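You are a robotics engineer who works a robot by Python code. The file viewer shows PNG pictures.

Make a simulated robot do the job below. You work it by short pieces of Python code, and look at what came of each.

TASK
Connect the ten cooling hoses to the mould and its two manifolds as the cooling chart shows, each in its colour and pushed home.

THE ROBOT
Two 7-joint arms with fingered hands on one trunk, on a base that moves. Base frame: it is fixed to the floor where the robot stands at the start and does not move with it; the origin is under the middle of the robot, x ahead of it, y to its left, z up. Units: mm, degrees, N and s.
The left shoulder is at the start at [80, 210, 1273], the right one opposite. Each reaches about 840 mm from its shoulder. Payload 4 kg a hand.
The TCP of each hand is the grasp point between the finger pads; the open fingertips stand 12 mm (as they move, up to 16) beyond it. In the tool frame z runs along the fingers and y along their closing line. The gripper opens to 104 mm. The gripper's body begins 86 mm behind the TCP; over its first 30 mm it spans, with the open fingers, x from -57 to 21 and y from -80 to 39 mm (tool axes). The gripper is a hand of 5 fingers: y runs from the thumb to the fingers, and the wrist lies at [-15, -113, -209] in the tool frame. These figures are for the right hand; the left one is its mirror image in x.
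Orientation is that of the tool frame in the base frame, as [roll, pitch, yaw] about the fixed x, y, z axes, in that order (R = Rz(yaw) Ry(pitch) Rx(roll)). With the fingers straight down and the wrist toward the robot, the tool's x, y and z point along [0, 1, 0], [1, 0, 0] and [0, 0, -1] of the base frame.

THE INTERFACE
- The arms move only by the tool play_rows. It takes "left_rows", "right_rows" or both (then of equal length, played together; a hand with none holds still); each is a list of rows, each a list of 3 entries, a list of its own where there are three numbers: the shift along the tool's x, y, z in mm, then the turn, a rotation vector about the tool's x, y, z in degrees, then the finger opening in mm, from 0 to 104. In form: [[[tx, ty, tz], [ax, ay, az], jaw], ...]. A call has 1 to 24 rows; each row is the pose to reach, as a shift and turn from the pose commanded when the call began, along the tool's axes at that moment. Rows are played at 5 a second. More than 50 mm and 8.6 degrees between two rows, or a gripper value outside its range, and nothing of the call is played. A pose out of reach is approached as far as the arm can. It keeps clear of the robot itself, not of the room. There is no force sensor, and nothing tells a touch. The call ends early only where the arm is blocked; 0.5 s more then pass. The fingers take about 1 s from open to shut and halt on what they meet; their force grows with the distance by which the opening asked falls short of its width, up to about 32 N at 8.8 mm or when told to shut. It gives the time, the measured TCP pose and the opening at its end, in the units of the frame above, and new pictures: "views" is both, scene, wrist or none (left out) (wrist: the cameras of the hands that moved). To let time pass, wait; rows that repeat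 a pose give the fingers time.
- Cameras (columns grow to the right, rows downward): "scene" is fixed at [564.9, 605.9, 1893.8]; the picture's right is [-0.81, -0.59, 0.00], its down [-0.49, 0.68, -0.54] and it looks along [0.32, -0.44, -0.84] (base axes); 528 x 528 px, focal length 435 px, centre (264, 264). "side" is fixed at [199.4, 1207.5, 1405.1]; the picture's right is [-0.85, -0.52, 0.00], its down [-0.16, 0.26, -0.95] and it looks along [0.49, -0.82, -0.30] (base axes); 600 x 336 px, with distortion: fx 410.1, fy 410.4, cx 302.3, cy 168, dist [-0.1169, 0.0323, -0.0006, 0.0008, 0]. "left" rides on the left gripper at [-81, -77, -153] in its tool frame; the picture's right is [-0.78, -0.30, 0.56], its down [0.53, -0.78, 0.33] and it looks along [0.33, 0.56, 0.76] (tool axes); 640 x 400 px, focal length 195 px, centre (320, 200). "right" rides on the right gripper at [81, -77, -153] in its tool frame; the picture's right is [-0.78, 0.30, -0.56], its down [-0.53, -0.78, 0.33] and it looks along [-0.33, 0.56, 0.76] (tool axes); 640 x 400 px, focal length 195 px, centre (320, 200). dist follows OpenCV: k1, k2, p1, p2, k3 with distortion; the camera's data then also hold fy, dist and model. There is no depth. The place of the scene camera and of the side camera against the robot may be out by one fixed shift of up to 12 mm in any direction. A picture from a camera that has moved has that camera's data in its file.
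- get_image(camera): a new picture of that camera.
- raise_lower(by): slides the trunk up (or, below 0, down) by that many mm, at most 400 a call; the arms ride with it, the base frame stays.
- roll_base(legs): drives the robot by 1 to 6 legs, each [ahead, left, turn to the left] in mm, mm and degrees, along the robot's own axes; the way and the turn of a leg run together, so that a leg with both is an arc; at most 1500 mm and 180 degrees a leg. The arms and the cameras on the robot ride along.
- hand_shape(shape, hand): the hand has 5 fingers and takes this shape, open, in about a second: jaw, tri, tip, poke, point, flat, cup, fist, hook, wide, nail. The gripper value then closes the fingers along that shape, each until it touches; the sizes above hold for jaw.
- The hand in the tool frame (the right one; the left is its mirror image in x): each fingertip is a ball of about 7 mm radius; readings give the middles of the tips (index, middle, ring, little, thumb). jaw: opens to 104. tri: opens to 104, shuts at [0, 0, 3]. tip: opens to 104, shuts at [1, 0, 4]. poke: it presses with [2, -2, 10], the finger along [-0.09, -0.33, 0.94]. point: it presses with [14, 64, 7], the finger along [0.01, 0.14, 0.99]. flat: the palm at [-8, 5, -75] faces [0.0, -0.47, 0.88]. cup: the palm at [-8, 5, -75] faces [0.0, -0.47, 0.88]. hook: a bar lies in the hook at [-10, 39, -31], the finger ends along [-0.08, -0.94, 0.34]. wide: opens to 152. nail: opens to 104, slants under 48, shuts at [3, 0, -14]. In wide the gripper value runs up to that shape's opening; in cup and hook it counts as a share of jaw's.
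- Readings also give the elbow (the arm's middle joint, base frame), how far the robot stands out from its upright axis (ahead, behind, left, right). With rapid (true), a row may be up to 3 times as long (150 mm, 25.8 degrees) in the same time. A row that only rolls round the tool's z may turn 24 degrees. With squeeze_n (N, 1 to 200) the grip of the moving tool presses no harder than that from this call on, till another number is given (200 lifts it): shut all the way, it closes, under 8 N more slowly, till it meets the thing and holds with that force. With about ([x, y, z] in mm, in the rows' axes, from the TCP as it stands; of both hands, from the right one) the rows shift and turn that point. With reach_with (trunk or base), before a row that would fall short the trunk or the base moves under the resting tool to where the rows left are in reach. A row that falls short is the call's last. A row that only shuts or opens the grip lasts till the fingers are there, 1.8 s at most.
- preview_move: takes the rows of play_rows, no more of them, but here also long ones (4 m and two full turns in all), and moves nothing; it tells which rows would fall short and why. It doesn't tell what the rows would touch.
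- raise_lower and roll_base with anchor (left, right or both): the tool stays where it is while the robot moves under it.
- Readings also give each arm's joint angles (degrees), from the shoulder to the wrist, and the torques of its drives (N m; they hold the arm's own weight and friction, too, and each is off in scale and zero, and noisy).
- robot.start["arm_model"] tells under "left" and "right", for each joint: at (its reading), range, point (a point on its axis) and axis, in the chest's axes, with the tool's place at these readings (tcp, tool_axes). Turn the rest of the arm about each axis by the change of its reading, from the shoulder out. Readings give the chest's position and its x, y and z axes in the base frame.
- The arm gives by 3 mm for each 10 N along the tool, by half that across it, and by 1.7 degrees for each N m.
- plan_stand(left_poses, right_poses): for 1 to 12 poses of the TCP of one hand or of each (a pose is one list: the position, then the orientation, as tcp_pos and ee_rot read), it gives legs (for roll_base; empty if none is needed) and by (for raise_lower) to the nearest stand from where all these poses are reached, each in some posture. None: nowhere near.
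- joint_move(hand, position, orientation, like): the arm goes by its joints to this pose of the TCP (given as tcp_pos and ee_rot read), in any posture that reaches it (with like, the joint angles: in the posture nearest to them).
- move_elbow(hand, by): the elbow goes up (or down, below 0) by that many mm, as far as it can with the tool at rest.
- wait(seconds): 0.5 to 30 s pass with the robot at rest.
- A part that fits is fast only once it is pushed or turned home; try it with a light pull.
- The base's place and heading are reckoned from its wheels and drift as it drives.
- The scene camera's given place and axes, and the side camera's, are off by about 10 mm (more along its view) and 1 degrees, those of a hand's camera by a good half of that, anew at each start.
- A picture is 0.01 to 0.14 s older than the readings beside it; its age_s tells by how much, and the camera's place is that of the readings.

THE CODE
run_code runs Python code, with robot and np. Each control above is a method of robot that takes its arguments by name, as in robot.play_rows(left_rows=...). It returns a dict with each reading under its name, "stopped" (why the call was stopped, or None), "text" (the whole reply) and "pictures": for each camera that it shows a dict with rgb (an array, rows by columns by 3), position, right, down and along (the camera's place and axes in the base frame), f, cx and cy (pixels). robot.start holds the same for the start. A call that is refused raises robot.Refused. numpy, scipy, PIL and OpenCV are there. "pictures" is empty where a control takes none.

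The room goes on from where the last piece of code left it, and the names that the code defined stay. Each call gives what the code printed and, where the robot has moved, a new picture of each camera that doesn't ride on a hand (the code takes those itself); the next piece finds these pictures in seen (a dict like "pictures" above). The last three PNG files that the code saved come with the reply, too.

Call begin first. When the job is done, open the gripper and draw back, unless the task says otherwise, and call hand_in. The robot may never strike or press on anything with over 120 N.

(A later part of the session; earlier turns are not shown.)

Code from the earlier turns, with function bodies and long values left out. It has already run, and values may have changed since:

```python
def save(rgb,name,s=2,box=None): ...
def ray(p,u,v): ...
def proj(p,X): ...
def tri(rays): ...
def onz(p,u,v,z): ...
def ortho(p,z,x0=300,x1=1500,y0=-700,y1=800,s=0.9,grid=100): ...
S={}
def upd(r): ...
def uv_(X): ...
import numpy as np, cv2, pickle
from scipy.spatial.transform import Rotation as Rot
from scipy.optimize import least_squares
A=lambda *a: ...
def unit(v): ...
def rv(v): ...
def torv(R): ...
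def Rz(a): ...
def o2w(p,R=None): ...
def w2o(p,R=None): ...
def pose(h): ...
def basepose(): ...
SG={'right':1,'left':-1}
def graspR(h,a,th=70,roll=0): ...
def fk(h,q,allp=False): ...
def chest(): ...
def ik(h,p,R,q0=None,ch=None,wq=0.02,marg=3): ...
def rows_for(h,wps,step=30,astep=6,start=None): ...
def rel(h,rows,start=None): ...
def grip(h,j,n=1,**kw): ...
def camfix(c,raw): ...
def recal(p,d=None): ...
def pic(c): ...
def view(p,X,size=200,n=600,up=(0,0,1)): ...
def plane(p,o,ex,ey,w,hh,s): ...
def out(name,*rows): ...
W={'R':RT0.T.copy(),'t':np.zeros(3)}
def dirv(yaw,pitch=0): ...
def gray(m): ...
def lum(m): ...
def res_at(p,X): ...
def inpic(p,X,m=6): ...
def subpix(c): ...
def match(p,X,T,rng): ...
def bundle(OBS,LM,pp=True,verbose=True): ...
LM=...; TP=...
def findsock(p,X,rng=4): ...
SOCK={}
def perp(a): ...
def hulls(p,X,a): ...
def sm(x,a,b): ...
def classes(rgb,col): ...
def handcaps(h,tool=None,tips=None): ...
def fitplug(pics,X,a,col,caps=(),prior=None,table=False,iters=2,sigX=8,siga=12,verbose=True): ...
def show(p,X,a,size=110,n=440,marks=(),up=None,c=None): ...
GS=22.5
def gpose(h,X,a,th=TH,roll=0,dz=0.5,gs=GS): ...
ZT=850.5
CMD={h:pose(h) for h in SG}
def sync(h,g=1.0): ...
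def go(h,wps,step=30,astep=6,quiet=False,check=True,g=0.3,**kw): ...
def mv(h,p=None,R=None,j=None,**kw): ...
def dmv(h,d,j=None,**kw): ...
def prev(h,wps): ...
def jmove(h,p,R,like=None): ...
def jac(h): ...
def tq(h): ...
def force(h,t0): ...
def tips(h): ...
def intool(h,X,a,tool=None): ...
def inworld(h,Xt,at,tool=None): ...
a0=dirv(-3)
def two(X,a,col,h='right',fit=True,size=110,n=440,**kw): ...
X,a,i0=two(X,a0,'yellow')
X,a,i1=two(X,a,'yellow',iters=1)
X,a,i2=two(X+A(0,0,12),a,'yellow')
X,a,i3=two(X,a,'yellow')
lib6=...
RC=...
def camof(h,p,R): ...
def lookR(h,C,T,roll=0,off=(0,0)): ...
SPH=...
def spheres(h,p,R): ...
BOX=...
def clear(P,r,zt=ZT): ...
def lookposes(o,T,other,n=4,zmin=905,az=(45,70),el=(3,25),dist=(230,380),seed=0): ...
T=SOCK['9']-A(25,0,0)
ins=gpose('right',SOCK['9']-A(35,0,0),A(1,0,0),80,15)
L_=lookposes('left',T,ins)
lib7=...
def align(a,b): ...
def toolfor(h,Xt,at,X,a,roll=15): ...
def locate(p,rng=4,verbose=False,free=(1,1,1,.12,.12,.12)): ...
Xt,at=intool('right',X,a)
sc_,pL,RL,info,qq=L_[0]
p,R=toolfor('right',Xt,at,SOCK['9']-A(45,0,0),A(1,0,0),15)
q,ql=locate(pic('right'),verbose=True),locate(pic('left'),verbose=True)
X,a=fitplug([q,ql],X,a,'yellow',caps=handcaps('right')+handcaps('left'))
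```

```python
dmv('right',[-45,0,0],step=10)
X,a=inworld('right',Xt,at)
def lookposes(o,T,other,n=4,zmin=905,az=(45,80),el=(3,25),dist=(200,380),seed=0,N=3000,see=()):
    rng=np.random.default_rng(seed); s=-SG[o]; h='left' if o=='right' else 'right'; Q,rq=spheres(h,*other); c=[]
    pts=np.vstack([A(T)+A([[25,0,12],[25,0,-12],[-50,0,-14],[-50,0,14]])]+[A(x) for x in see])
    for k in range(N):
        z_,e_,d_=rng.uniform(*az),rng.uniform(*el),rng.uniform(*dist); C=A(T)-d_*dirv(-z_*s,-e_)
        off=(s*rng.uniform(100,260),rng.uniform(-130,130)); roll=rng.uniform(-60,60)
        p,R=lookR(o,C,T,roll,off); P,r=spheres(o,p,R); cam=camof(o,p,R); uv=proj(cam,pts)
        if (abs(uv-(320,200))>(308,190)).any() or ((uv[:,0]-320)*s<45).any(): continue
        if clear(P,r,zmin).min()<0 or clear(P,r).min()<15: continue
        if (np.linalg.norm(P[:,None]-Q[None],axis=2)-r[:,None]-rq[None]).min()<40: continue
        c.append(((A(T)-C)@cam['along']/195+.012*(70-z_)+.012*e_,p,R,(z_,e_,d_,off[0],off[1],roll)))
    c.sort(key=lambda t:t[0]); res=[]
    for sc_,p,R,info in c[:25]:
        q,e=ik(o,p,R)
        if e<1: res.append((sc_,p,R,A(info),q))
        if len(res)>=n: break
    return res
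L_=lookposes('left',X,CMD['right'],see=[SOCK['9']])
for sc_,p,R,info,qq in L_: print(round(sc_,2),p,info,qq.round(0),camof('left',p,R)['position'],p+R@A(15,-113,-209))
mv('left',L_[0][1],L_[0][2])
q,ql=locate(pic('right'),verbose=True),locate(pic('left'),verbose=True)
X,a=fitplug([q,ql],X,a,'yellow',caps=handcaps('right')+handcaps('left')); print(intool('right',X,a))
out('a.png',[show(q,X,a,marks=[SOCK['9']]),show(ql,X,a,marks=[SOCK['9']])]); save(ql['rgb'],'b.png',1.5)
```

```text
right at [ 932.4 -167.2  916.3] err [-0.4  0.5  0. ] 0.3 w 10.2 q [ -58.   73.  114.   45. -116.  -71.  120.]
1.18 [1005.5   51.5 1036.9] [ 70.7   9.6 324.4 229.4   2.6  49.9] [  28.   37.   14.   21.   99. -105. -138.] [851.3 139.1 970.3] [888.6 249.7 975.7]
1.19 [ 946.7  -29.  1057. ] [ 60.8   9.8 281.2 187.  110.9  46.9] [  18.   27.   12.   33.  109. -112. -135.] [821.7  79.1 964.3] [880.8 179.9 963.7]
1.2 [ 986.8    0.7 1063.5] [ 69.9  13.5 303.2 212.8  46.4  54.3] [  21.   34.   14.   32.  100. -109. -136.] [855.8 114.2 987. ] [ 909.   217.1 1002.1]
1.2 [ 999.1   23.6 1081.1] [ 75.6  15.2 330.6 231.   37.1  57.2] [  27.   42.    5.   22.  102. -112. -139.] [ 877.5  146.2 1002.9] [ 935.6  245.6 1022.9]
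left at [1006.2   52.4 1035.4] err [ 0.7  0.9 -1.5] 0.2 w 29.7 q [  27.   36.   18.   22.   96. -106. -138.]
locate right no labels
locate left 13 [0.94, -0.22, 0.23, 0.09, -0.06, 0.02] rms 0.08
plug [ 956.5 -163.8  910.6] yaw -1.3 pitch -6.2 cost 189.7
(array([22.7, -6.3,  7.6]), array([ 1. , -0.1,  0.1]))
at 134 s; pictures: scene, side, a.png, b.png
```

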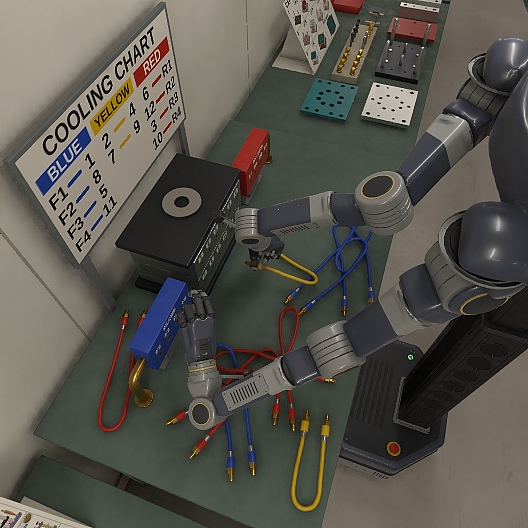

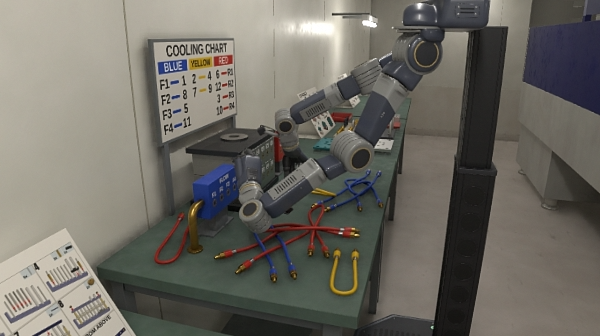

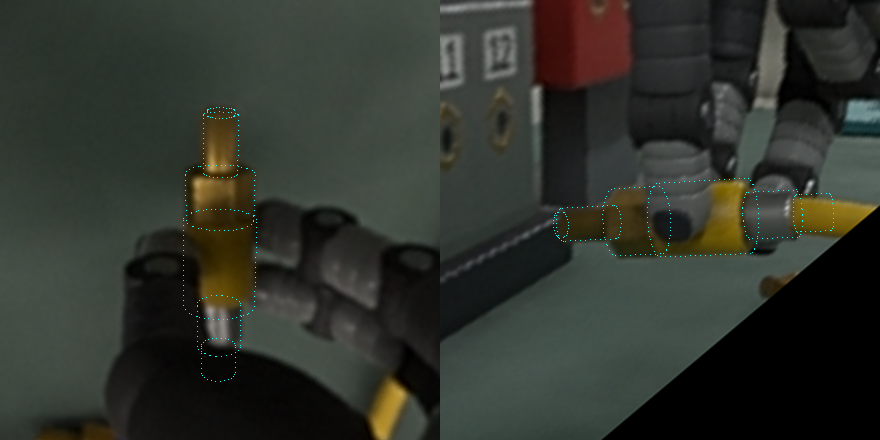

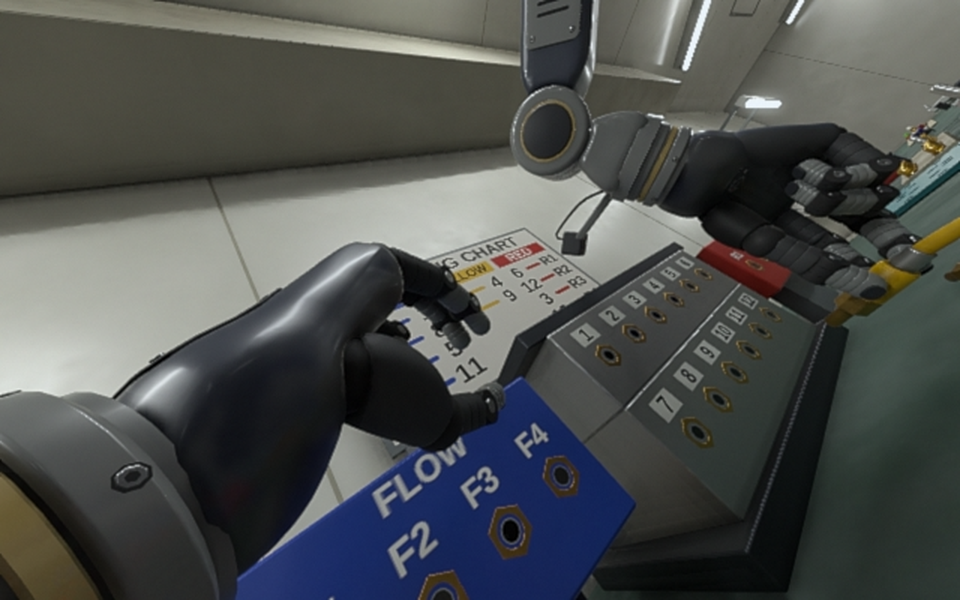

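```python
def meas(h,col,Xt,at,own=True,verbose=True,iters=2,**kw):
    o='left' if h=='right' else 'right'
    q,ql=locate(pic(h)),locate(pic(o)); X,a=inworld(h,Xt,at,CMD[h])
    X,a=fitplug([q,ql] if own else [ql],X,a,col,caps=handcaps('right')+handcaps('left'),iters=iters,**kw)
    Xt,at=intool(h,X,a,CMD[h])
    if verbose: print('   in tool: grasp pt',Xt-at*GS,'th %.1f side %.1f'%(np.degrees(np.arctan2(at[0]*SG[h],at[2])),np.degrees(np.arcsin(at[1]))),'w',S[h+'_gripper_width'],'labels',ql['nlab'])
    return X,a,Xt,at,q,ql
U1=A(1,0,0)
Xt,at=intool('right',X,a,CMD['right'])
p,R=toolfor('right',Xt,at,SOCK['9']-A(85,0,0),U1,15); mv('right',p,R,step=10,astep=3,g=0)
X,a,Xt,at,q,ql=meas('right','yellow',Xt,at)
p,R=toolfor('right',Xt,at,SOCK['9']-A(20,0,0),U1,15); print('clearance at home',clear(*spheres('right',p+A(20,0,0),R)).round(0))
mv('right',p,R,step=10,astep=3,g=0)
q2=locate(pic('left')); X2,a2=inworld('right',Xt,at,CMD['right'])
X3,a3=fitplug([q2],X2,a2,'yellow',caps=handcaps('right'),prior=lambda X,a:[(X[1]-X2[1])*5,np.degrees(a[1])*2])
out('a.png',[show(q,X,a),show(ql,X,a),show(q2,X3,a3,marks=[SOCK['9']])])
```

```text
right at [ 938.5 -169.2  920. ] err [-0.  -1.8  0.3] 0.4 w 10.2 q [ -62.   72.  112.   50. -116.  -66.  121.]
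plug [ 963.9 -164.9  915.8] yaw 0.4 pitch -0.1 cost 153.6
   in tool: grasp pt [ 2.  -1.6  4.7] th 81.2 side -7.7 w 10.2 labels 13
clearance at home [ 9. 25. 11. 12. 11. 12. 13. 29. 40. 17. 61. 22. 15. 12. 54. 13. 45.]
right at [1001.  -167.1  918.1] err [-1.4 -1.5 -2.2] 0.4 w 10.2 q [ -48.   70.  105.   27. -118.  -72.  128.]
plug [1025.7 -163.3  914.9] yaw -0.1 pitch -0.1 cost 146.7
at 137 s; pictures: scene, side, a.png
```

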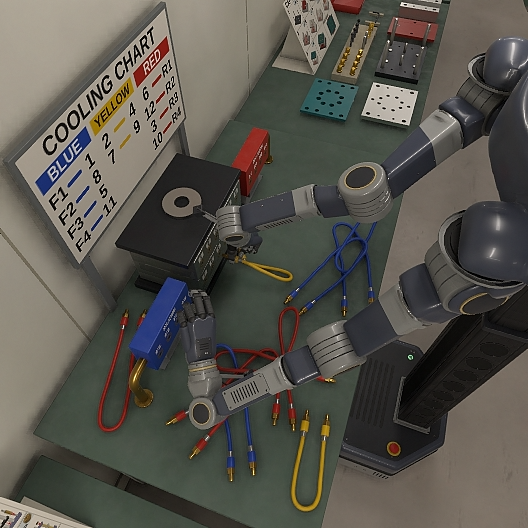

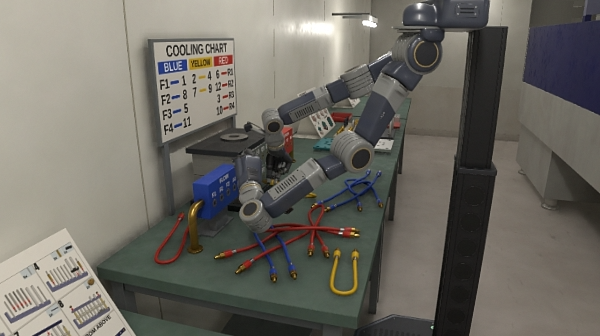

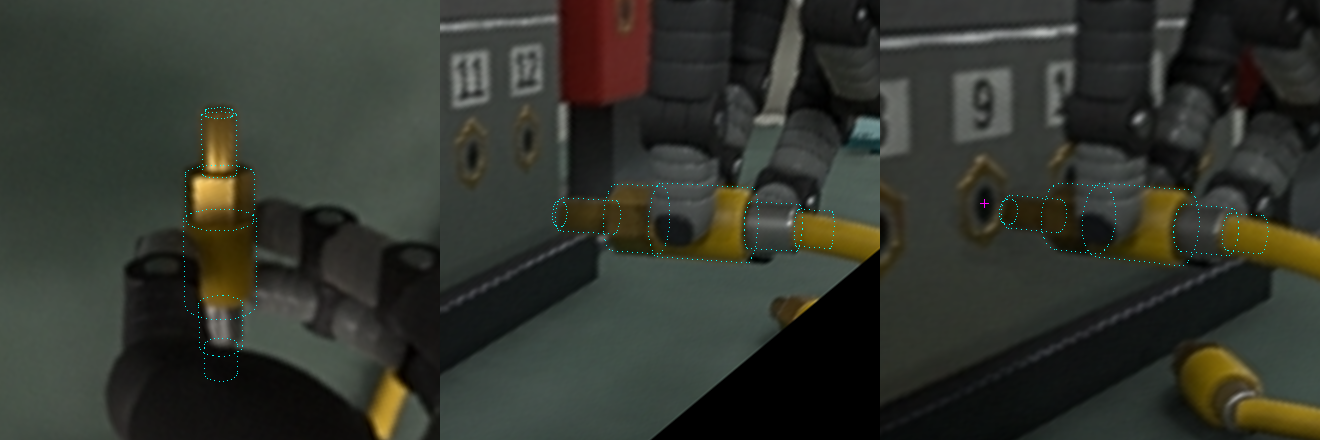

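```python
dmv('right',[2,0,1.5],g=0,check=False); t0=tq('right'); ims=[]
for k,d in enumerate([4,4,4,3,3,2]):
    dmv('right',[d,0,0],g=0,check=False,step=3,quiet=True)
    F=force('right',t0); q2=locate(pic('left')); X2,a2=inworld('right',Xt,at,CMD['right'])
    print(k,'gap cmd',round(SOCK['9'][0]-X2[0],1),'err',pose('right')[0]-CMD['right'][0],'F',F,tips('right'))
    ims.append(show(q2,X2,a2,marks=[SOCK['9']],c=SOCK['9']-A(20,0,0),size=90))
    if F[0]>14: break
ims+= [ims[0]*0]*(6-len(ims))
out('a.png',ims[:3],ims[3:])
```

```text
right at [1004.2 -166.8  920.7] err [-0.2 -1.2 -1.1] 0.4 w 10.2 q [ -47.   71.  108.   26. -121.  -72.  128.]
0 gap cmd 14.0 err [-0.  -2.7 -1.1] F [-0.9 -0.3  0.9] [[10.2, 10.8, 4.0], [-8.7, 14.3, 4.1], [0.1, -16.1, 2.6]]
1 gap cmd 10.0 err [-2.   0.8 -0.8] F [ 3.7  0.1 -1.3] [[10.2, 10.8, 4.0], [-8.7, 14.3, 4.1], [0.1, -16.1, 2.6]]
2 gap cmd 6.0 err [-3.3  0.2 -1.4] F [ 9.5  0.2 -1.1] [[10.2, 10.8, 4.0], [-8.7, 14.3, 4.1], [-2.9, -16.3, 3.8]]
3 gap cmd 3.0 err [ 0.4 -1.3 -0.4] F [-0.4 -0.   0. ] [[9.5, 5.4, 2.7], [-9.2, 7.3, 2.3], [1.1, -5.3, 1.3]]
4 gap cmd 0.0 err [-1.3 -0.   0.5] F [ 0.2 -0.1 -0.8] [[9.3, 3.1, 4.3], [-9.8, 2.0, 2.8], [0.6, -3.1, 2.2]]
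5 gap cmd -2.0 err [-0.7 -1.6  0.1] F [-0.8  0.2  0.6] [[9.3, 3.1, 4.3], [-9.8, 2.0, 2.8], [0.6, -3.1, 2.2]]
at 144 s; pictures: scene, side, a.png
```

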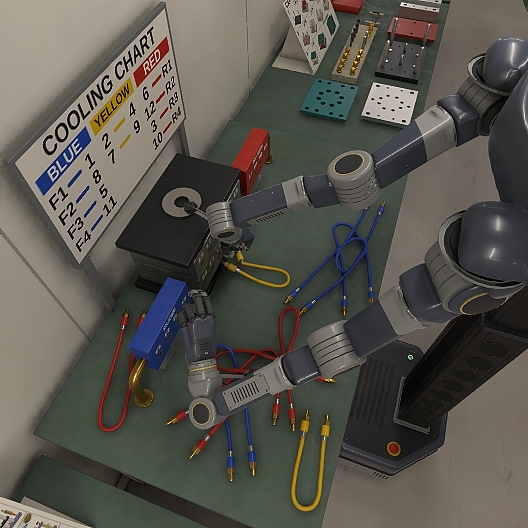

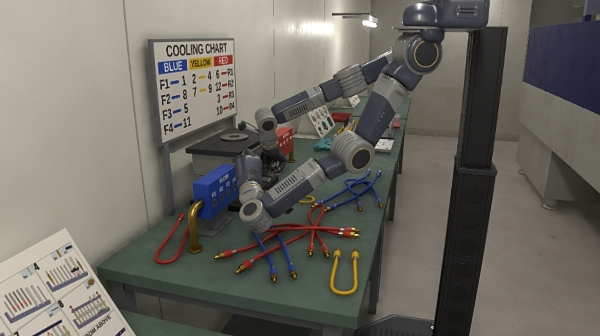

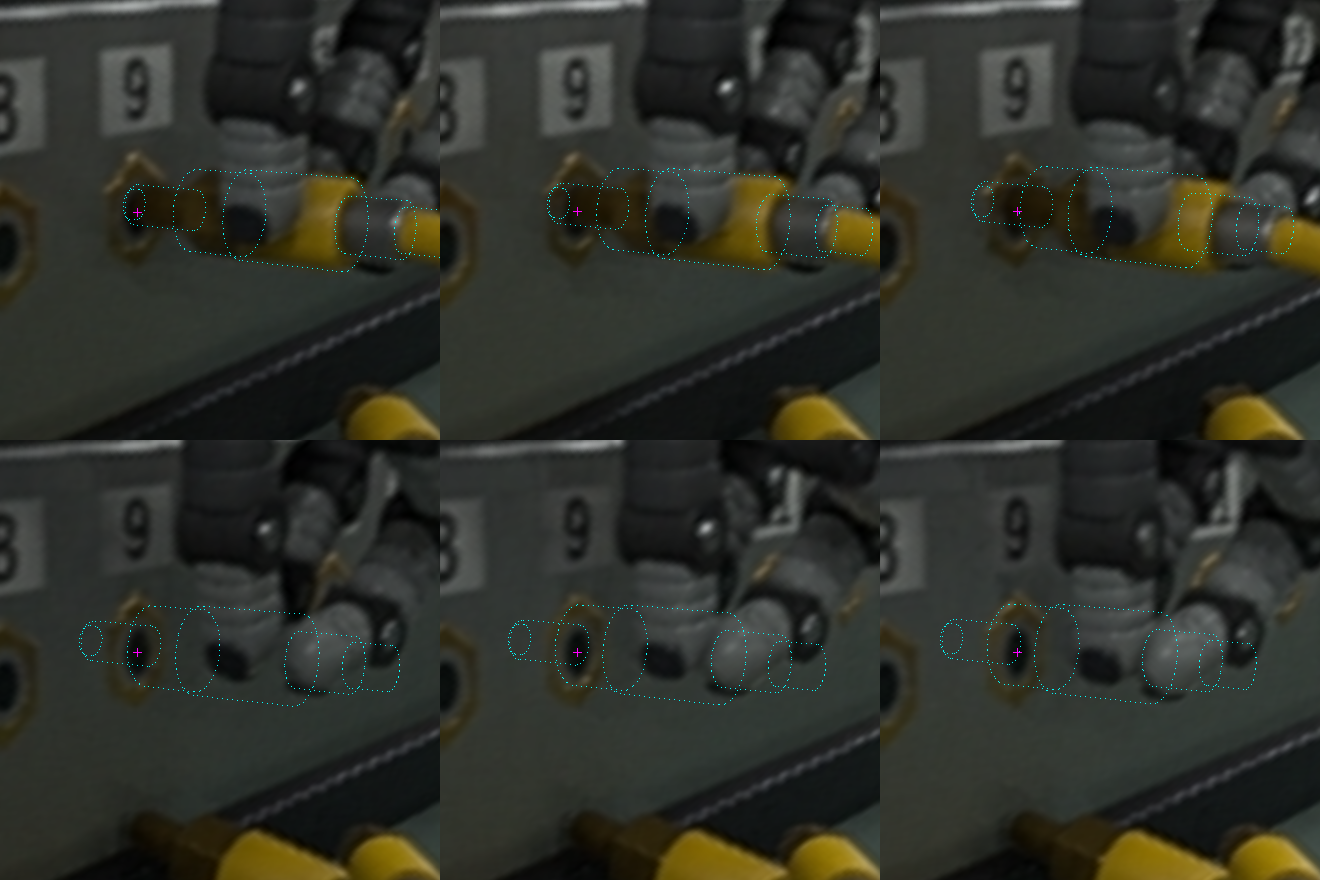

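```python
dmv('right',[-40,0,20],j=34,step=15)
mv('right',[985,-175,930],graspR('right',U1,58,10))
q=locate(pic('right'),verbose=True); ql=locate(pic('left'),verbose=True)
def top(p,c,w=240,hh=240,s=2.5,z=None,grid=20):
    c=A(c[0],c[1],ZT+9 if z is None else z); im=plane(p,c,[0,-1,0],[-1,0,0],w,hh,s).copy()
    for u in np.arange(np.ceil((c[0]-hh/2)/grid)*grid,c[0]+hh/2,grid):
        r=int((c[0]+hh/2-u)*s); cv2.putText(im,'%d'%u,(0,r+4),0,.38,(255,255,255),1)
        for v in np.arange(np.ceil((c[1]-w/2)/grid)*grid,c[1]+w/2,grid): cv2.circle(im,(int((c[1]+w/2-v)*s),r),1,(255,255,255),-1)
    for v in np.arange(np.ceil((c[1]-w/2)/grid)*grid,c[1]+w/2,grid): cv2.putText(im,'%d'%v,(int((c[1]+w/2-v)*s)-14,im.shape[0]-4),0,.38,(255,255,255),1)
    return im
out('a.png',[top(q,(960,-200)),top(ql,(960,-200))])
```

```text
right at [ 982.9 -167.4  941.3] err [-1.5 -1.8 -0.5] 0.4 w 33.1 q [ -55.   74.  109.   40. -118.  -70.  123.]
right at [ 985.7 -175.6  930. ] err [ 0.7 -0.6  0. ] 0.2 w 33.1 q [ -72.   63.  103.   54. -119.  -51.  139.]
locate right 11 [-1.25, -1.16, -0.57, 0.07, -0.0, 0.11] rms 0.06
locate left 12 [-0.45, -2.06, 0.84, 0.08, -0.06, -0.01] rms 0.08
at 146 s; pictures: scene, side, a.png
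```

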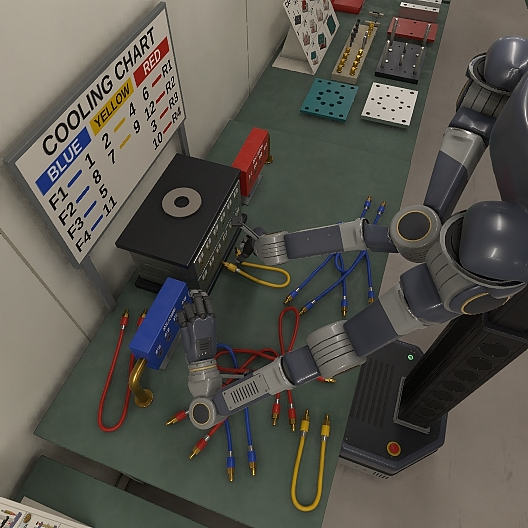

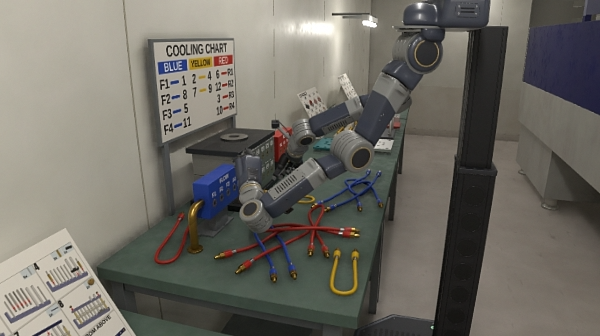

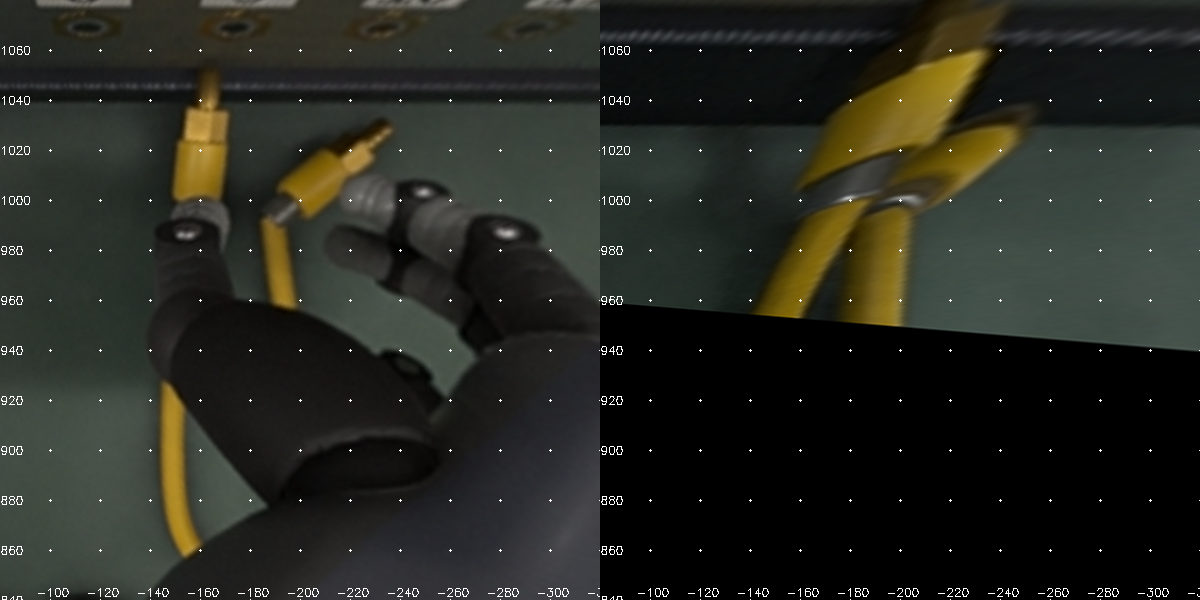

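```python
X,a=fitplug([q,ql],[1030,-162,868],dirv(-5,14),'yellow',caps=handcaps('right'))
out('a.png',[show(q,X,a),show(ql,X,a)])
p,R=gpose('right',X,a,th=70,dz=0,gs=24); print(p,clear(*spheres('right',p,R)).round(0))
```

```text
plug [1032.  -160.2  876.4] yaw -6.5 pitch 10.3 cost 1375.2
[1006.8 -157.3  875.1] [16.  8. 12. 34. 46. 56. 38. 30. 26. 54. 47. 65. 72. 78. 92. 12. 64.]
at 146 s; pictures: a.png
```

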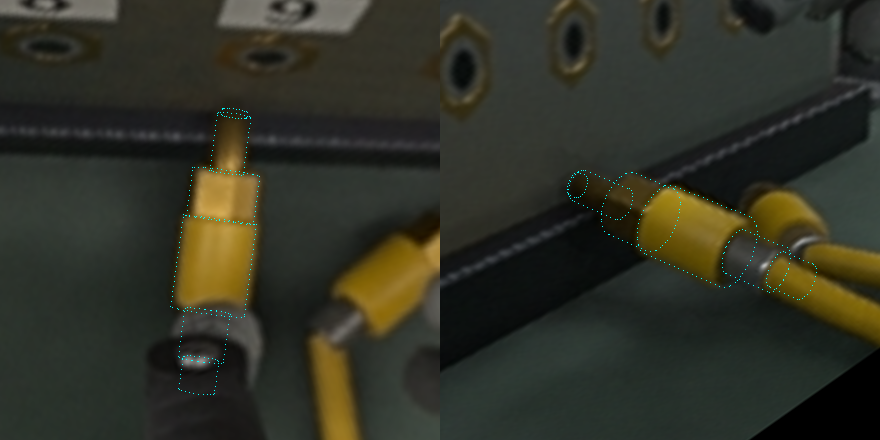

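```python
p,R=gpose('right',X,a,th=58,dz=0,gs=23.5); print(p,clear(*spheres('right',p,R)).round(0))
mv('right',p+A(-5,0,35),R,27,step=15); mv('right',p,R,27,step=8,g=0)
q,ql=locate(pic('right')),locate(pic('left')); X,a=fitplug([q,ql],X,a,'yellow',caps=handcaps('right'),iters=1); Xt,at=intool('right',X,a,CMD['right']); print(Xt-at*GS,at)
i0=[show(q,X,a),show(ql,X,a)]
grip('right',0,n=2,squeeze_n=20); print(tips('right'))
dmv('right',[-10,0,15],step=8,g=0)
p,R=toolfor('right',Xt,at,SOCK['9']-A(60,0,0),U1,15); mv('right',p,R,step=10,astep=3,g=0)
X,a,Xt,at,q,ql=meas('right','yellow',Xt,at); print(tips('right'))
out('a.png',i0,[show(q,X,a),show(ql,X,a)])
```

```text
[1006.7 -157.3  874.8] [ 17.   7.  12.  31.  48.  63.  36.  25.  15.  57.  32.  51.  65.  83. 119.  47. 100.]
right at [1001.3 -158.2  909.1] err [-0.4 -1.  -0.7] 0.1 w 26.5 q [-53.  52.  44.  14. -93. -79. 172.]
PREVIEW right right hand would fall short: row 1 (row 1: joint 7 at its end (1 is at the shoulder); short by 35.0 mm and 0.0 degrees; the last pose is in reach with the trunk moved by -150.0 mm; with reach_with the robot looks for a place from which the rows are in reach)
right fingertips at the last pose, as now bent (base frame): [[1025.0, 95.0, 878.0], [1012.0, 93.0, 866.0], [957.0, 112.0, 899.0], [944.0, 112.0, 896.0], [1012.0, 135.0, 872.0]]
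Traceback (most recent call last):
  File "code34", line 3, in <module>
    mv('right',p+A(-5,0,35),R,27,step=15); mv('right',p,R,27,step=8,g=0)
                                           ~~^^^^^^^^^^^^^^^^^^^^^^^^^^^
RuntimeError: not in reach
at 149 s; pictures: scene, side
```

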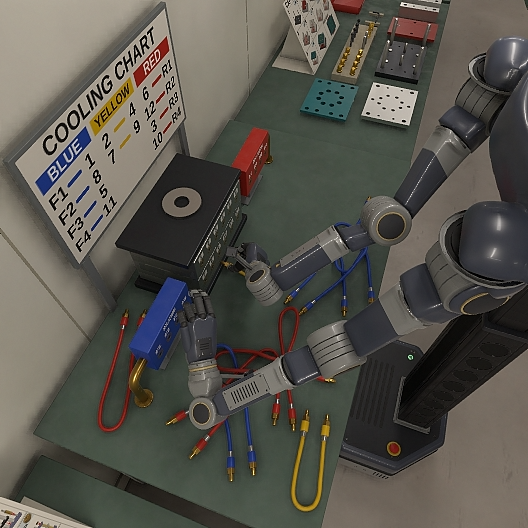

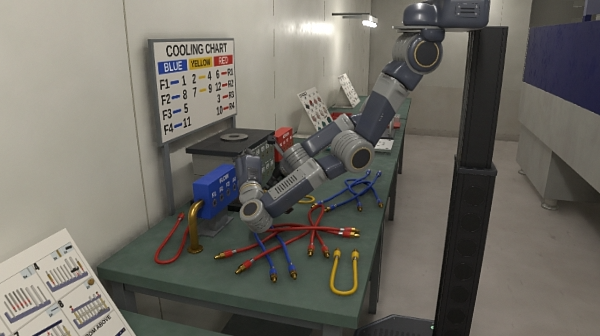

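```python
lib8=r'''
def reloc(hands=('left','right'),rng=14,verbose=True):
    for rg in (rng,4):
        ps=[pic(h) for h in hands]; obs=[]
        for p in ps:
            o=[(X,)+match(p,X,TP[k],rg) for k,X in LM.items()]; o=[x for x in o if x[1] is not None and x[2]>(0.85 if rg<6 else 0.8)]
            obs.append(o)
        n=sum(map(len,obs))
        if n<3: print('reloc: too few labels',n); return None
        c=A(1047,np.mean([x[0][1] for o in obs for x in o]),0)
        def f(x):
            r=[]; D=Rz(x[2])
            for i,(p,o) in enumerate(zip(ps,obs)):
                e=x[3+6*i:9+6*i]; r.append(e/A(.6,.8,.6,.08,.08,.08))
                if not o: continue
                Rc=rv(e[3:])@D@np.stack([p['right'],p['down'],p['along']],1)
                q=dict(p,position=D@(p['position']-c)+c+A(x[0],x[1],0)+e[:3],right=Rc[:,0],down=Rc[:,1],along=Rc[:,2])
                r.append(((np.atleast_2d(proj(q,A([y[0] for y in o])))-A([y[1] for y in o]))/.15).ravel())
            r.append(x[:3]/A(15,15,1)); return np.concatenate(r)
        x=np.zeros(3+6*len(ps))
        for fs in (20,2): x=least_squares(f,x,loss='cauchy',f_scale=fs).x
        D=Rz(x[2]); t=c-D@c+A(x[0],x[1],0); W['R']=D@W['R']; W['t']=D@W['t']+t
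        for h in SG: CMD[h]=(D@CMD[h][0]+t,D@CMD[h][1])
        if verbose: print('reloc',[len(o) for o in obs],x[:3].round(2).tolist())
    return x
def base_to(u=None,v=None,anchor=None,yaw=0):
    b=basepose(); d=A(0 if u is None else u-b[0],0 if v is None else v-b[1],0)@Rz(b[2])
    kw={'anchor':anchor} if anchor else {}
    r=upd(robot.roll_base(legs=[[float(d[0]),float(d[1]),float(yaw-b[2]) if abs(yaw-b[2])>1 else 0.]],**kw))
    for h in SG: sync(h)
    print('base',basepose(),r['stopped']); return r
def trunk_to(z,anchor=None):
    kw={'anchor':anchor} if anchor else {}
    r=upd(robot.raise_lower(by=float(z-S['chest position'][2]),**kw))
    for h in SG: sync(h)
    print('trunk',S['chest position'][2],r['stopped'])
def status():
    for h in SG: print(h,pose(h)[0],'q',A(S[h+'_joint angles']).round(0),'elbow',o2w(S[h+'_elbow']))
'''
exec(lib8)
mv('right',[975,-160,945],graspR('right',U1,60,10))
dmv('left',[-30,0,10])
base_to(470,-50,anchor='both'); trunk_to(1330,anchor='both'); status()
reloc(); status()
```

```text
right at [ 974.7 -159.4  944.4] err [-0.3  0.6 -0.6] 0.2 w 26.4 q [-68.  43.  52.  55. -71. -78. 136.]
left at [ 975.9   53.5 1045.8] err [ 0.2  1.7 -0.6] 0.3 w 29.7 q [  26.   28.   20.   37.   99. -107. -130.]
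base [472.5 -46.   -0.3] None
trunk 1331.7 None
right [ 974.8 -160.6  945.3] q [-73.  28.  60.  87. -58. -82. 113.] elbow [ 566.7 -130.4 1061.2]
left [ 973.8   50.7 1047.6] q [   1.    8.   19.   70.  114.  -84. -126.] elbow [ 571.1  156.5 1030.3]
reloc [11, 11] [0.75, -0.08, 0.09]
reloc [11, 11] [0.02, -0.01, -0.01]
right [ 975.6 -160.8  945.3] q [-73.  28.  60.  87. -58. -82. 113.] elbow [ 567.4 -131.2 1061.2]
left [ 974.3   50.5 1047.6] q [   1.    8.   19.   70.  114.  -84. -126.] elbow [ 571.5  155.7 1030.3]
at 156 s; pictures: scene, side
```

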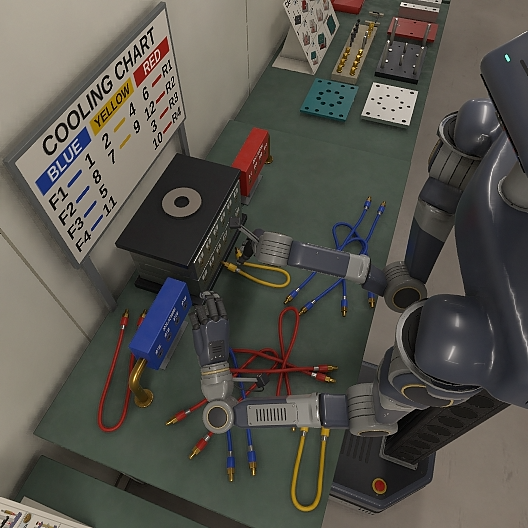

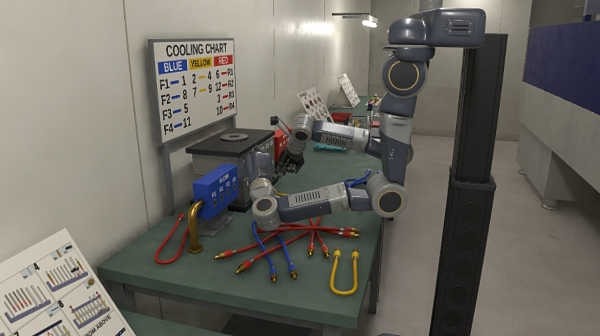

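```python
mv('left',L_[0][1],L_[0][2])
X,a=A(1032,-160.2,876.4),dirv(-6.5,10.3)
p,R=gpose('right',X,a,th=58,dz=0,gs=23.5)
mv('right',p+A(-5,0,35),R,27,step=15); mv('right',p,R,27,step=8,g=0)
q,ql=locate(pic('right')),locate(pic('left')); X,a=fitplug([q,ql],X,a,'yellow',caps=handcaps('right'),iters=1); Xt,at=intool('right',X,a,CMD['right']); print(Xt-at*GS,at)
i0=[show(q,X,a),show(ql,X,a)]
grip('right',0,n=2,squeeze_n=20); print(tips('right'))
dmv('right',[-10,0,15],step=8,g=0)
p,R=toolfor('right',Xt,at,SOCK['9']-A(50,0,0),U1,15); mv('right',p,R,step=10,astep=3,g=0)
X,a,Xt,at,q,ql=meas('right','yellow',Xt,at); print(tips('right'))
out('a.png',i0,[show(q,X,a),show(ql,X,a)])
```

```text
left at [1006.5   52.9 1035.3] err [ 1.   1.4 -1.6] 0.2 w 29.7 q [   2.   15.   19.   60.  112.  -85. -128.]
right at [1001.5 -156.   908.6] err [-0.2  1.3 -1.2] 0.2 w 26.4 q [-70.  28.  54.  67. -76. -76. 142.]
right at [1006.8 -154.6  873.9] err [ 0.1  2.7 -0.9] 0.2 w 26.4 q [-66.  29.  53.  59. -78. -72. 148.]
plug [1032.4 -160.6  875.9] yaw -6.9 pitch 10.6 cost 279.4
[0.7 0.2 4.8] [0.9 0.  0.5]
[[8.8, 10.6, 4.0], [-8.4, 12.8, 5.0], [-0.1, -14.0, 1.9]]
right at [ 996.8 -155.8  888.9] err [ 0.1  1.5 -0.9] 0.2 w 10.9 q [-70.  27.  53.  64. -76. -75. 146.]
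right at [ 972.5 -163.6  918.7] err [ 0.4  0.4 -1.4] 0.3 w 10.9 q [-75.  22.  62.  88. -49. -78. 116.]
plug [ 997.9 -159.1  913.8] yaw 0.3 pitch -2.3 cost 126.2
   in tool: grasp pt [-0.6 -3.3  7.3] th 55.9 side 0.8 w 10.9 labels 12
[[7.9, 10.7, 3.5], [-7.4, 13.1, 2.7], [0.8, -14.2, 3.2]]
at 165 s; pictures: scene, side, a.png
```

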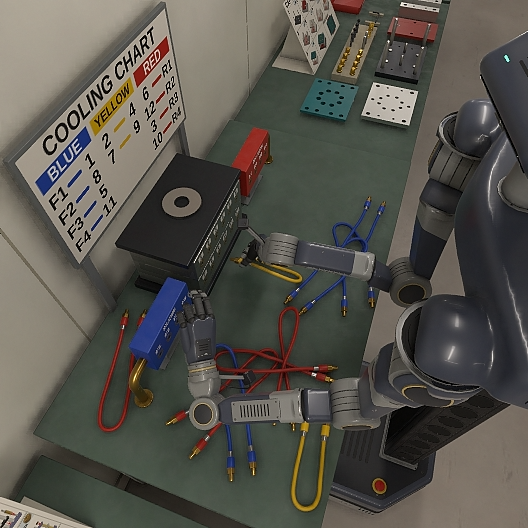

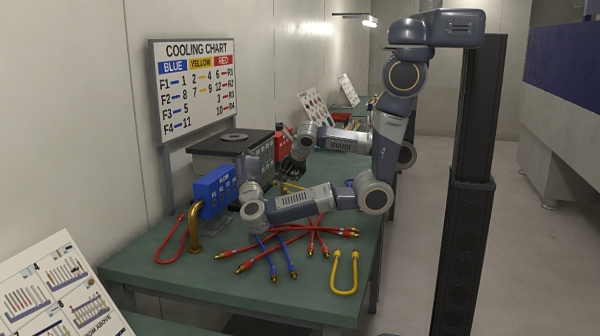

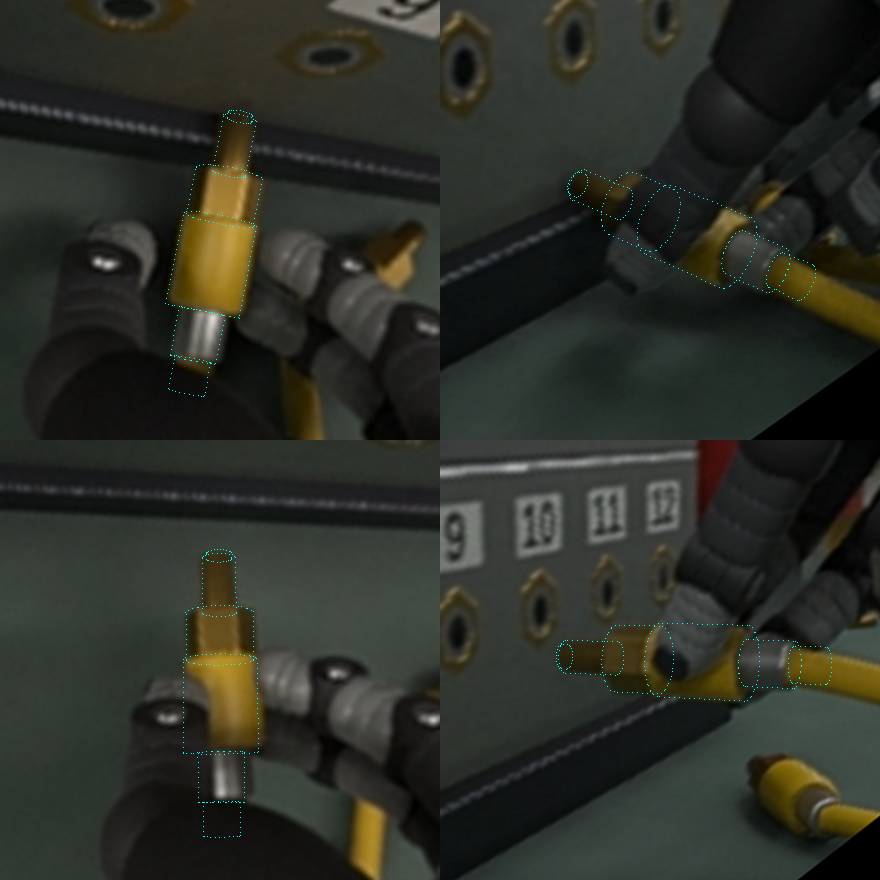

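```python
def report(k,X,a): 
    T=X+a*15.5; print('   ->',k,'gap %.1f tip dv %.1f dz %.1f'%(SOCK[k][0]-X[0],T[1]-SOCK[k][1],T[2]-SOCK[k][2]))
ims=[]
for gap in (24,19):
    p,R=toolfor('right',Xt,at,SOCK['9']-A(gap,0,0),U1,15); mv('right',p,R,step=8,astep=3,g=0,quiet=True)
    X,a,Xt,at,q,ql=meas('right','yellow',Xt,at,iters=1); report('9',X,a)
ims.append(np.vstack([show(q,X,a,80,340,[SOCK['9']]),show(ql,X,a,80,340,[SOCK['9']])]))
p,R=toolfor('right',Xt,at,SOCK['9']-A(17,0,0),U1,15); mv('right',p,R,step=8,astep=3,g=0,quiet=True); t0=tq('right')
for k in range(7):
    dmv('right',[2,0,0],g=0,check=False,quiet=True); F=force('right',t0)
    X2,a2=inworld('right',Xt,at,CMD['right'])
    print('gap cmd',round(SOCK['9'][0]-X2[0],1),'err',pose('right')[0]-CMD['right'][0],'F',F,tips('right'))
    if F[0]>5.5: break
X,a,_,_,q,ql=meas('right','yellow',Xt,at,iters=1); report('9',X,a)
ims.append(np.vstack([show(q,X,a,80,340,[SOCK['9']]),show(ql,X,a,80,340,[SOCK['9']])]))
out('a.png',ims)
```

```text
plug [1022.8 -161.4  917.1] yaw 1.3 pitch -0.2 cost 319.2
   in tool: grasp pt [-1.2 -4.7  6.5] th 55.4 side -0.4 w 10.8 labels 11
   -> 9 gap 25.0 tip dv 2.1 dz 0.5
plug [1029.1 -163.   917.4] yaw 0.7 pitch 0.1 cost 425.9
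   in tool: grasp pt [-0.4 -4.9  6. ] th 55.4 side -1.1 w 10.8 labels 11
   -> 9 gap 18.6 tip dv 0.4 dz 1.0
gap cmd 15.0 err [ 0.1 -0.  -1.9] F [ 3.4  0.4 -1.5] [[8.8, 10.3, 4.7], [-7.4, 13.1, 2.7], [0.8, -14.2, 3.2]]
gap cmd 13.0 err [-0.1  1.7 -1.3] F [ 1.9 -0.1 -0.6] [[8.8, 10.3, 4.7], [-7.4, 13.1, 2.7], [0.8, -14.2, 3.2]]
gap cmd 11.0 err [ 0.4 -0.  -0.7] F [ 6.3 -0.2 -1.4] [[9.1, 10.0, 3.6], [-8.6, 13.3, 4.3], [0.2, -14.0, 2.7]]
plug [1037.  -164.7  915.7] yaw 4.5 pitch 0.6 cost 463.7
   in tool: grasp pt [-0.1 -1.5  6.4] th 54.8 side -5.6 w 9.7 labels 10
   -> 9 gap 10.7 tip dv -0.3 dz -0.6
at 171 s; pictures: scene, side, a.png
```

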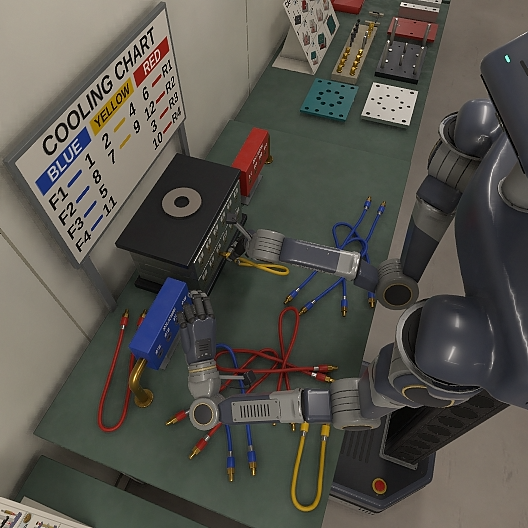

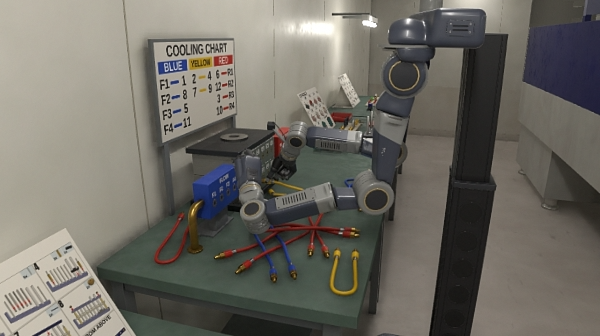

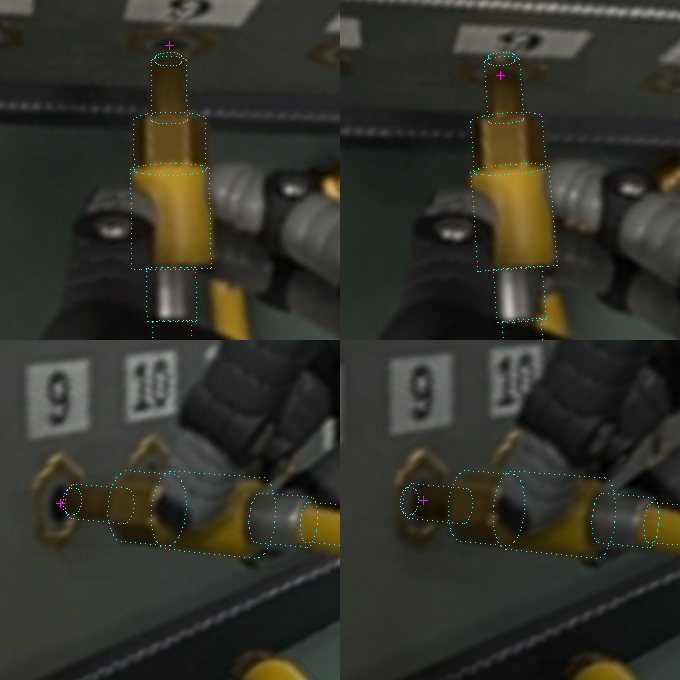

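```python
ims=[]
for k in range(4):
    dmv('right',[1.5,0,0],g=0,check=False,quiet=True); F=force('right',t0)
    X2,a2=inworld('right',Xt,at,CMD['right'])
    print('gap cmd',round(SOCK['9'][0]-X2[0],1),'err',pose('right')[0]-CMD['right'][0],'F',F,tips('right'))
    X,a,_,_,q,ql=meas('right','yellow',Xt,at,iters=1); report('9',X,a)
    ims.append(np.vstack([show(q,X,a,80,340,[SOCK['9']]),show(ql,X,a,80,340,[SOCK['9']])]))
    if F[0]>13 or abs(np.degrees(a[1]))>8 or abs(np.degrees(a[2]))>6: break
out('a.png',ims)
```

```text
gap cmd 9.5 err [-0.1  0.6 -2.3] F [ 8.3 -0.7 -1.3] [[8.9, 10.2, 3.3], [-8.6, 13.3, 4.3], [-0.1, -12.9, 2.2]]
plug [1037.4 -164.6  915.8] yaw 3.8 pitch -0.7 cost 483.7
   in tool: grasp pt [-0.8 -2.   5.4] th 53.7 side -4.6 w 11.4 labels 10
   -> 9 gap 10.3 tip dv -0.3 dz -0.9
gap cmd 8.0 err [-1.2 -0.7 -0.7] F [ 8.5 -0.7 -0.4] [[7.9, 9.2, 3.6], [-8.8, 14.0, 4.2], [-0.1, -12.9, 2.2]]
plug [1038.2 -164.8  915.6] yaw 4.9 pitch -0.1 cost 489.7
   in tool: grasp pt [-1.5 -1.3  5.3] th 54.1 side -5.8 w 10.3 labels 10
   -> 9 gap 9.5 tip dv -0.2 dz -0.9
gap cmd 6.5 err [-2.2 -0.5 -0.3] F [ 9.4 -0.2 -0.9] [[9.7, 10.0, 3.6], [-8.5, 12.8, 4.3], [-0.1, -12.9, 2.2]]
plug [1038.6 -164.5  915.8] yaw 4.2 pitch -0.3 cost 491.0
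   in tool: grasp pt [-2.4 -1.8  4.4] th 54.0 side -5.1 w 10.0 labels 10
   -> 9 gap 9.2 tip dv -0.1 dz -0.8
gap cmd 5.0 err [-0.9  0.9 -0.8] F [ 6.9 -0.2 -1.1] [[9.7, 10.0, 3.6], [-8.5, 12.8, 4.3], [0.0, -14.0, 1.7]]
plug [1041.2 -164.3  915.8] yaw 3.6 pitch 0.0 cost 633.1
   in tool: grasp pt [-1.6 -2.3  5.2] th 54.5 side -4.5 w 10.0 labels 10
   -> 9 gap 6.5 tip dv -0.1 dz -0.7
at 174 s; pictures: scene, side, a.png
```

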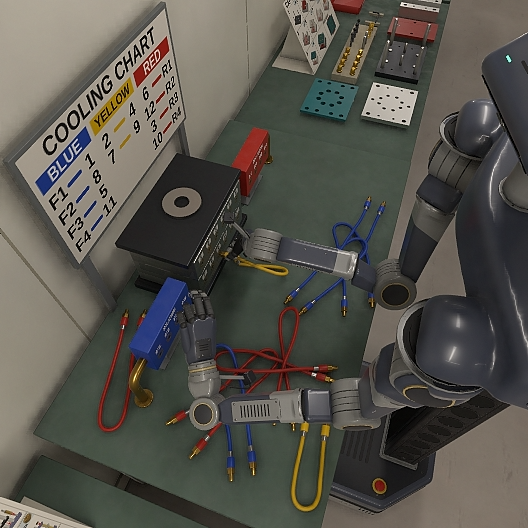

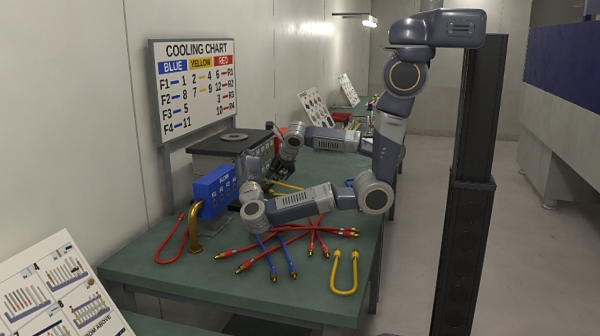

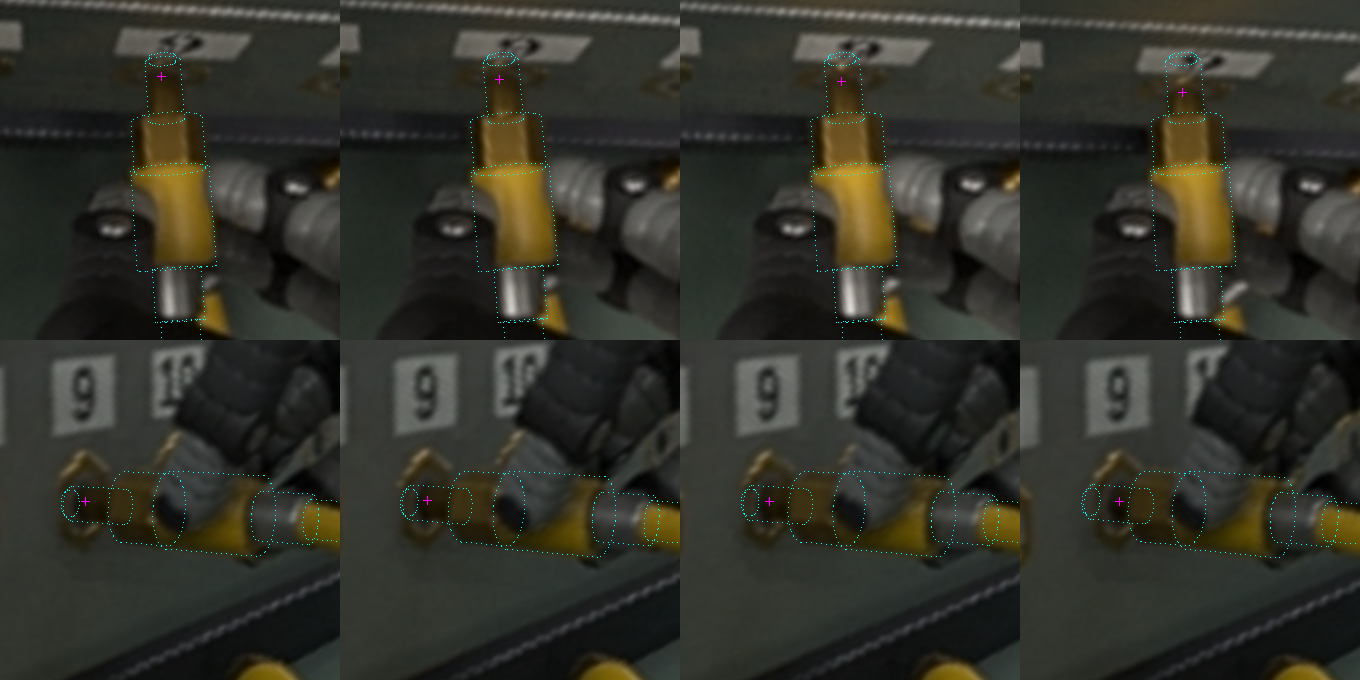

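```python
ims=[]; dmv('right',[0,1,0.3],g=0,check=False,quiet=True)
for k in range(8):
    dmv('right',[1.5,0,0],g=0,check=False,quiet=True); F=force('right',t0)
    X2,a2=inworld('right',Xt,at,CMD['right'])
    print('gap cmd',round(SOCK['9'][0]-X2[0],1),'err',pose('right')[0]-CMD['right'][0],'F',F,tips('right'))
    X,a,_,_,q,ql=meas('right','yellow',Xt,at,iters=1,verbose=False); report('9',X,a)
    ims.append(np.vstack([show(q,X,a,80,340,[SOCK['9']]),show(ql,X,a,80,340,[SOCK['9']])]))
    if F[0]>15 or abs(np.degrees(a[1]))>8 or abs(np.degrees(a[2]))>6: break
out('a.png',ims[-4:])
```

```text
gap cmd 3.5 err [-2.3  0.3 -0.9] F [13.1  0.2 -3.4] [[9.7, 10.0, 3.6], [-8.5, 12.8, 4.3], [-0.5, -13.4, 2.3]]
plug [1041.1 -164.2  915.7] yaw 0.4 pitch -0.6 cost 677.1
   -> 9 gap 6.7 tip dv -0.8 dz -1.0
gap cmd 2.0 err [-2.4  0.3 -1.4] F [15.3  0.5 -3.7] [[9.7, 10.0, 3.6], [-8.5, 12.8, 4.3], [-0.5, -13.4, 2.3]]
plug [1041.5 -164.2  915.8] yaw 2.3 pitch 0.2 cost 721.9
   -> 9 gap 6.2 tip dv -0.4 dz -0.7
at 175 s; pictures: scene, side, a.png
```

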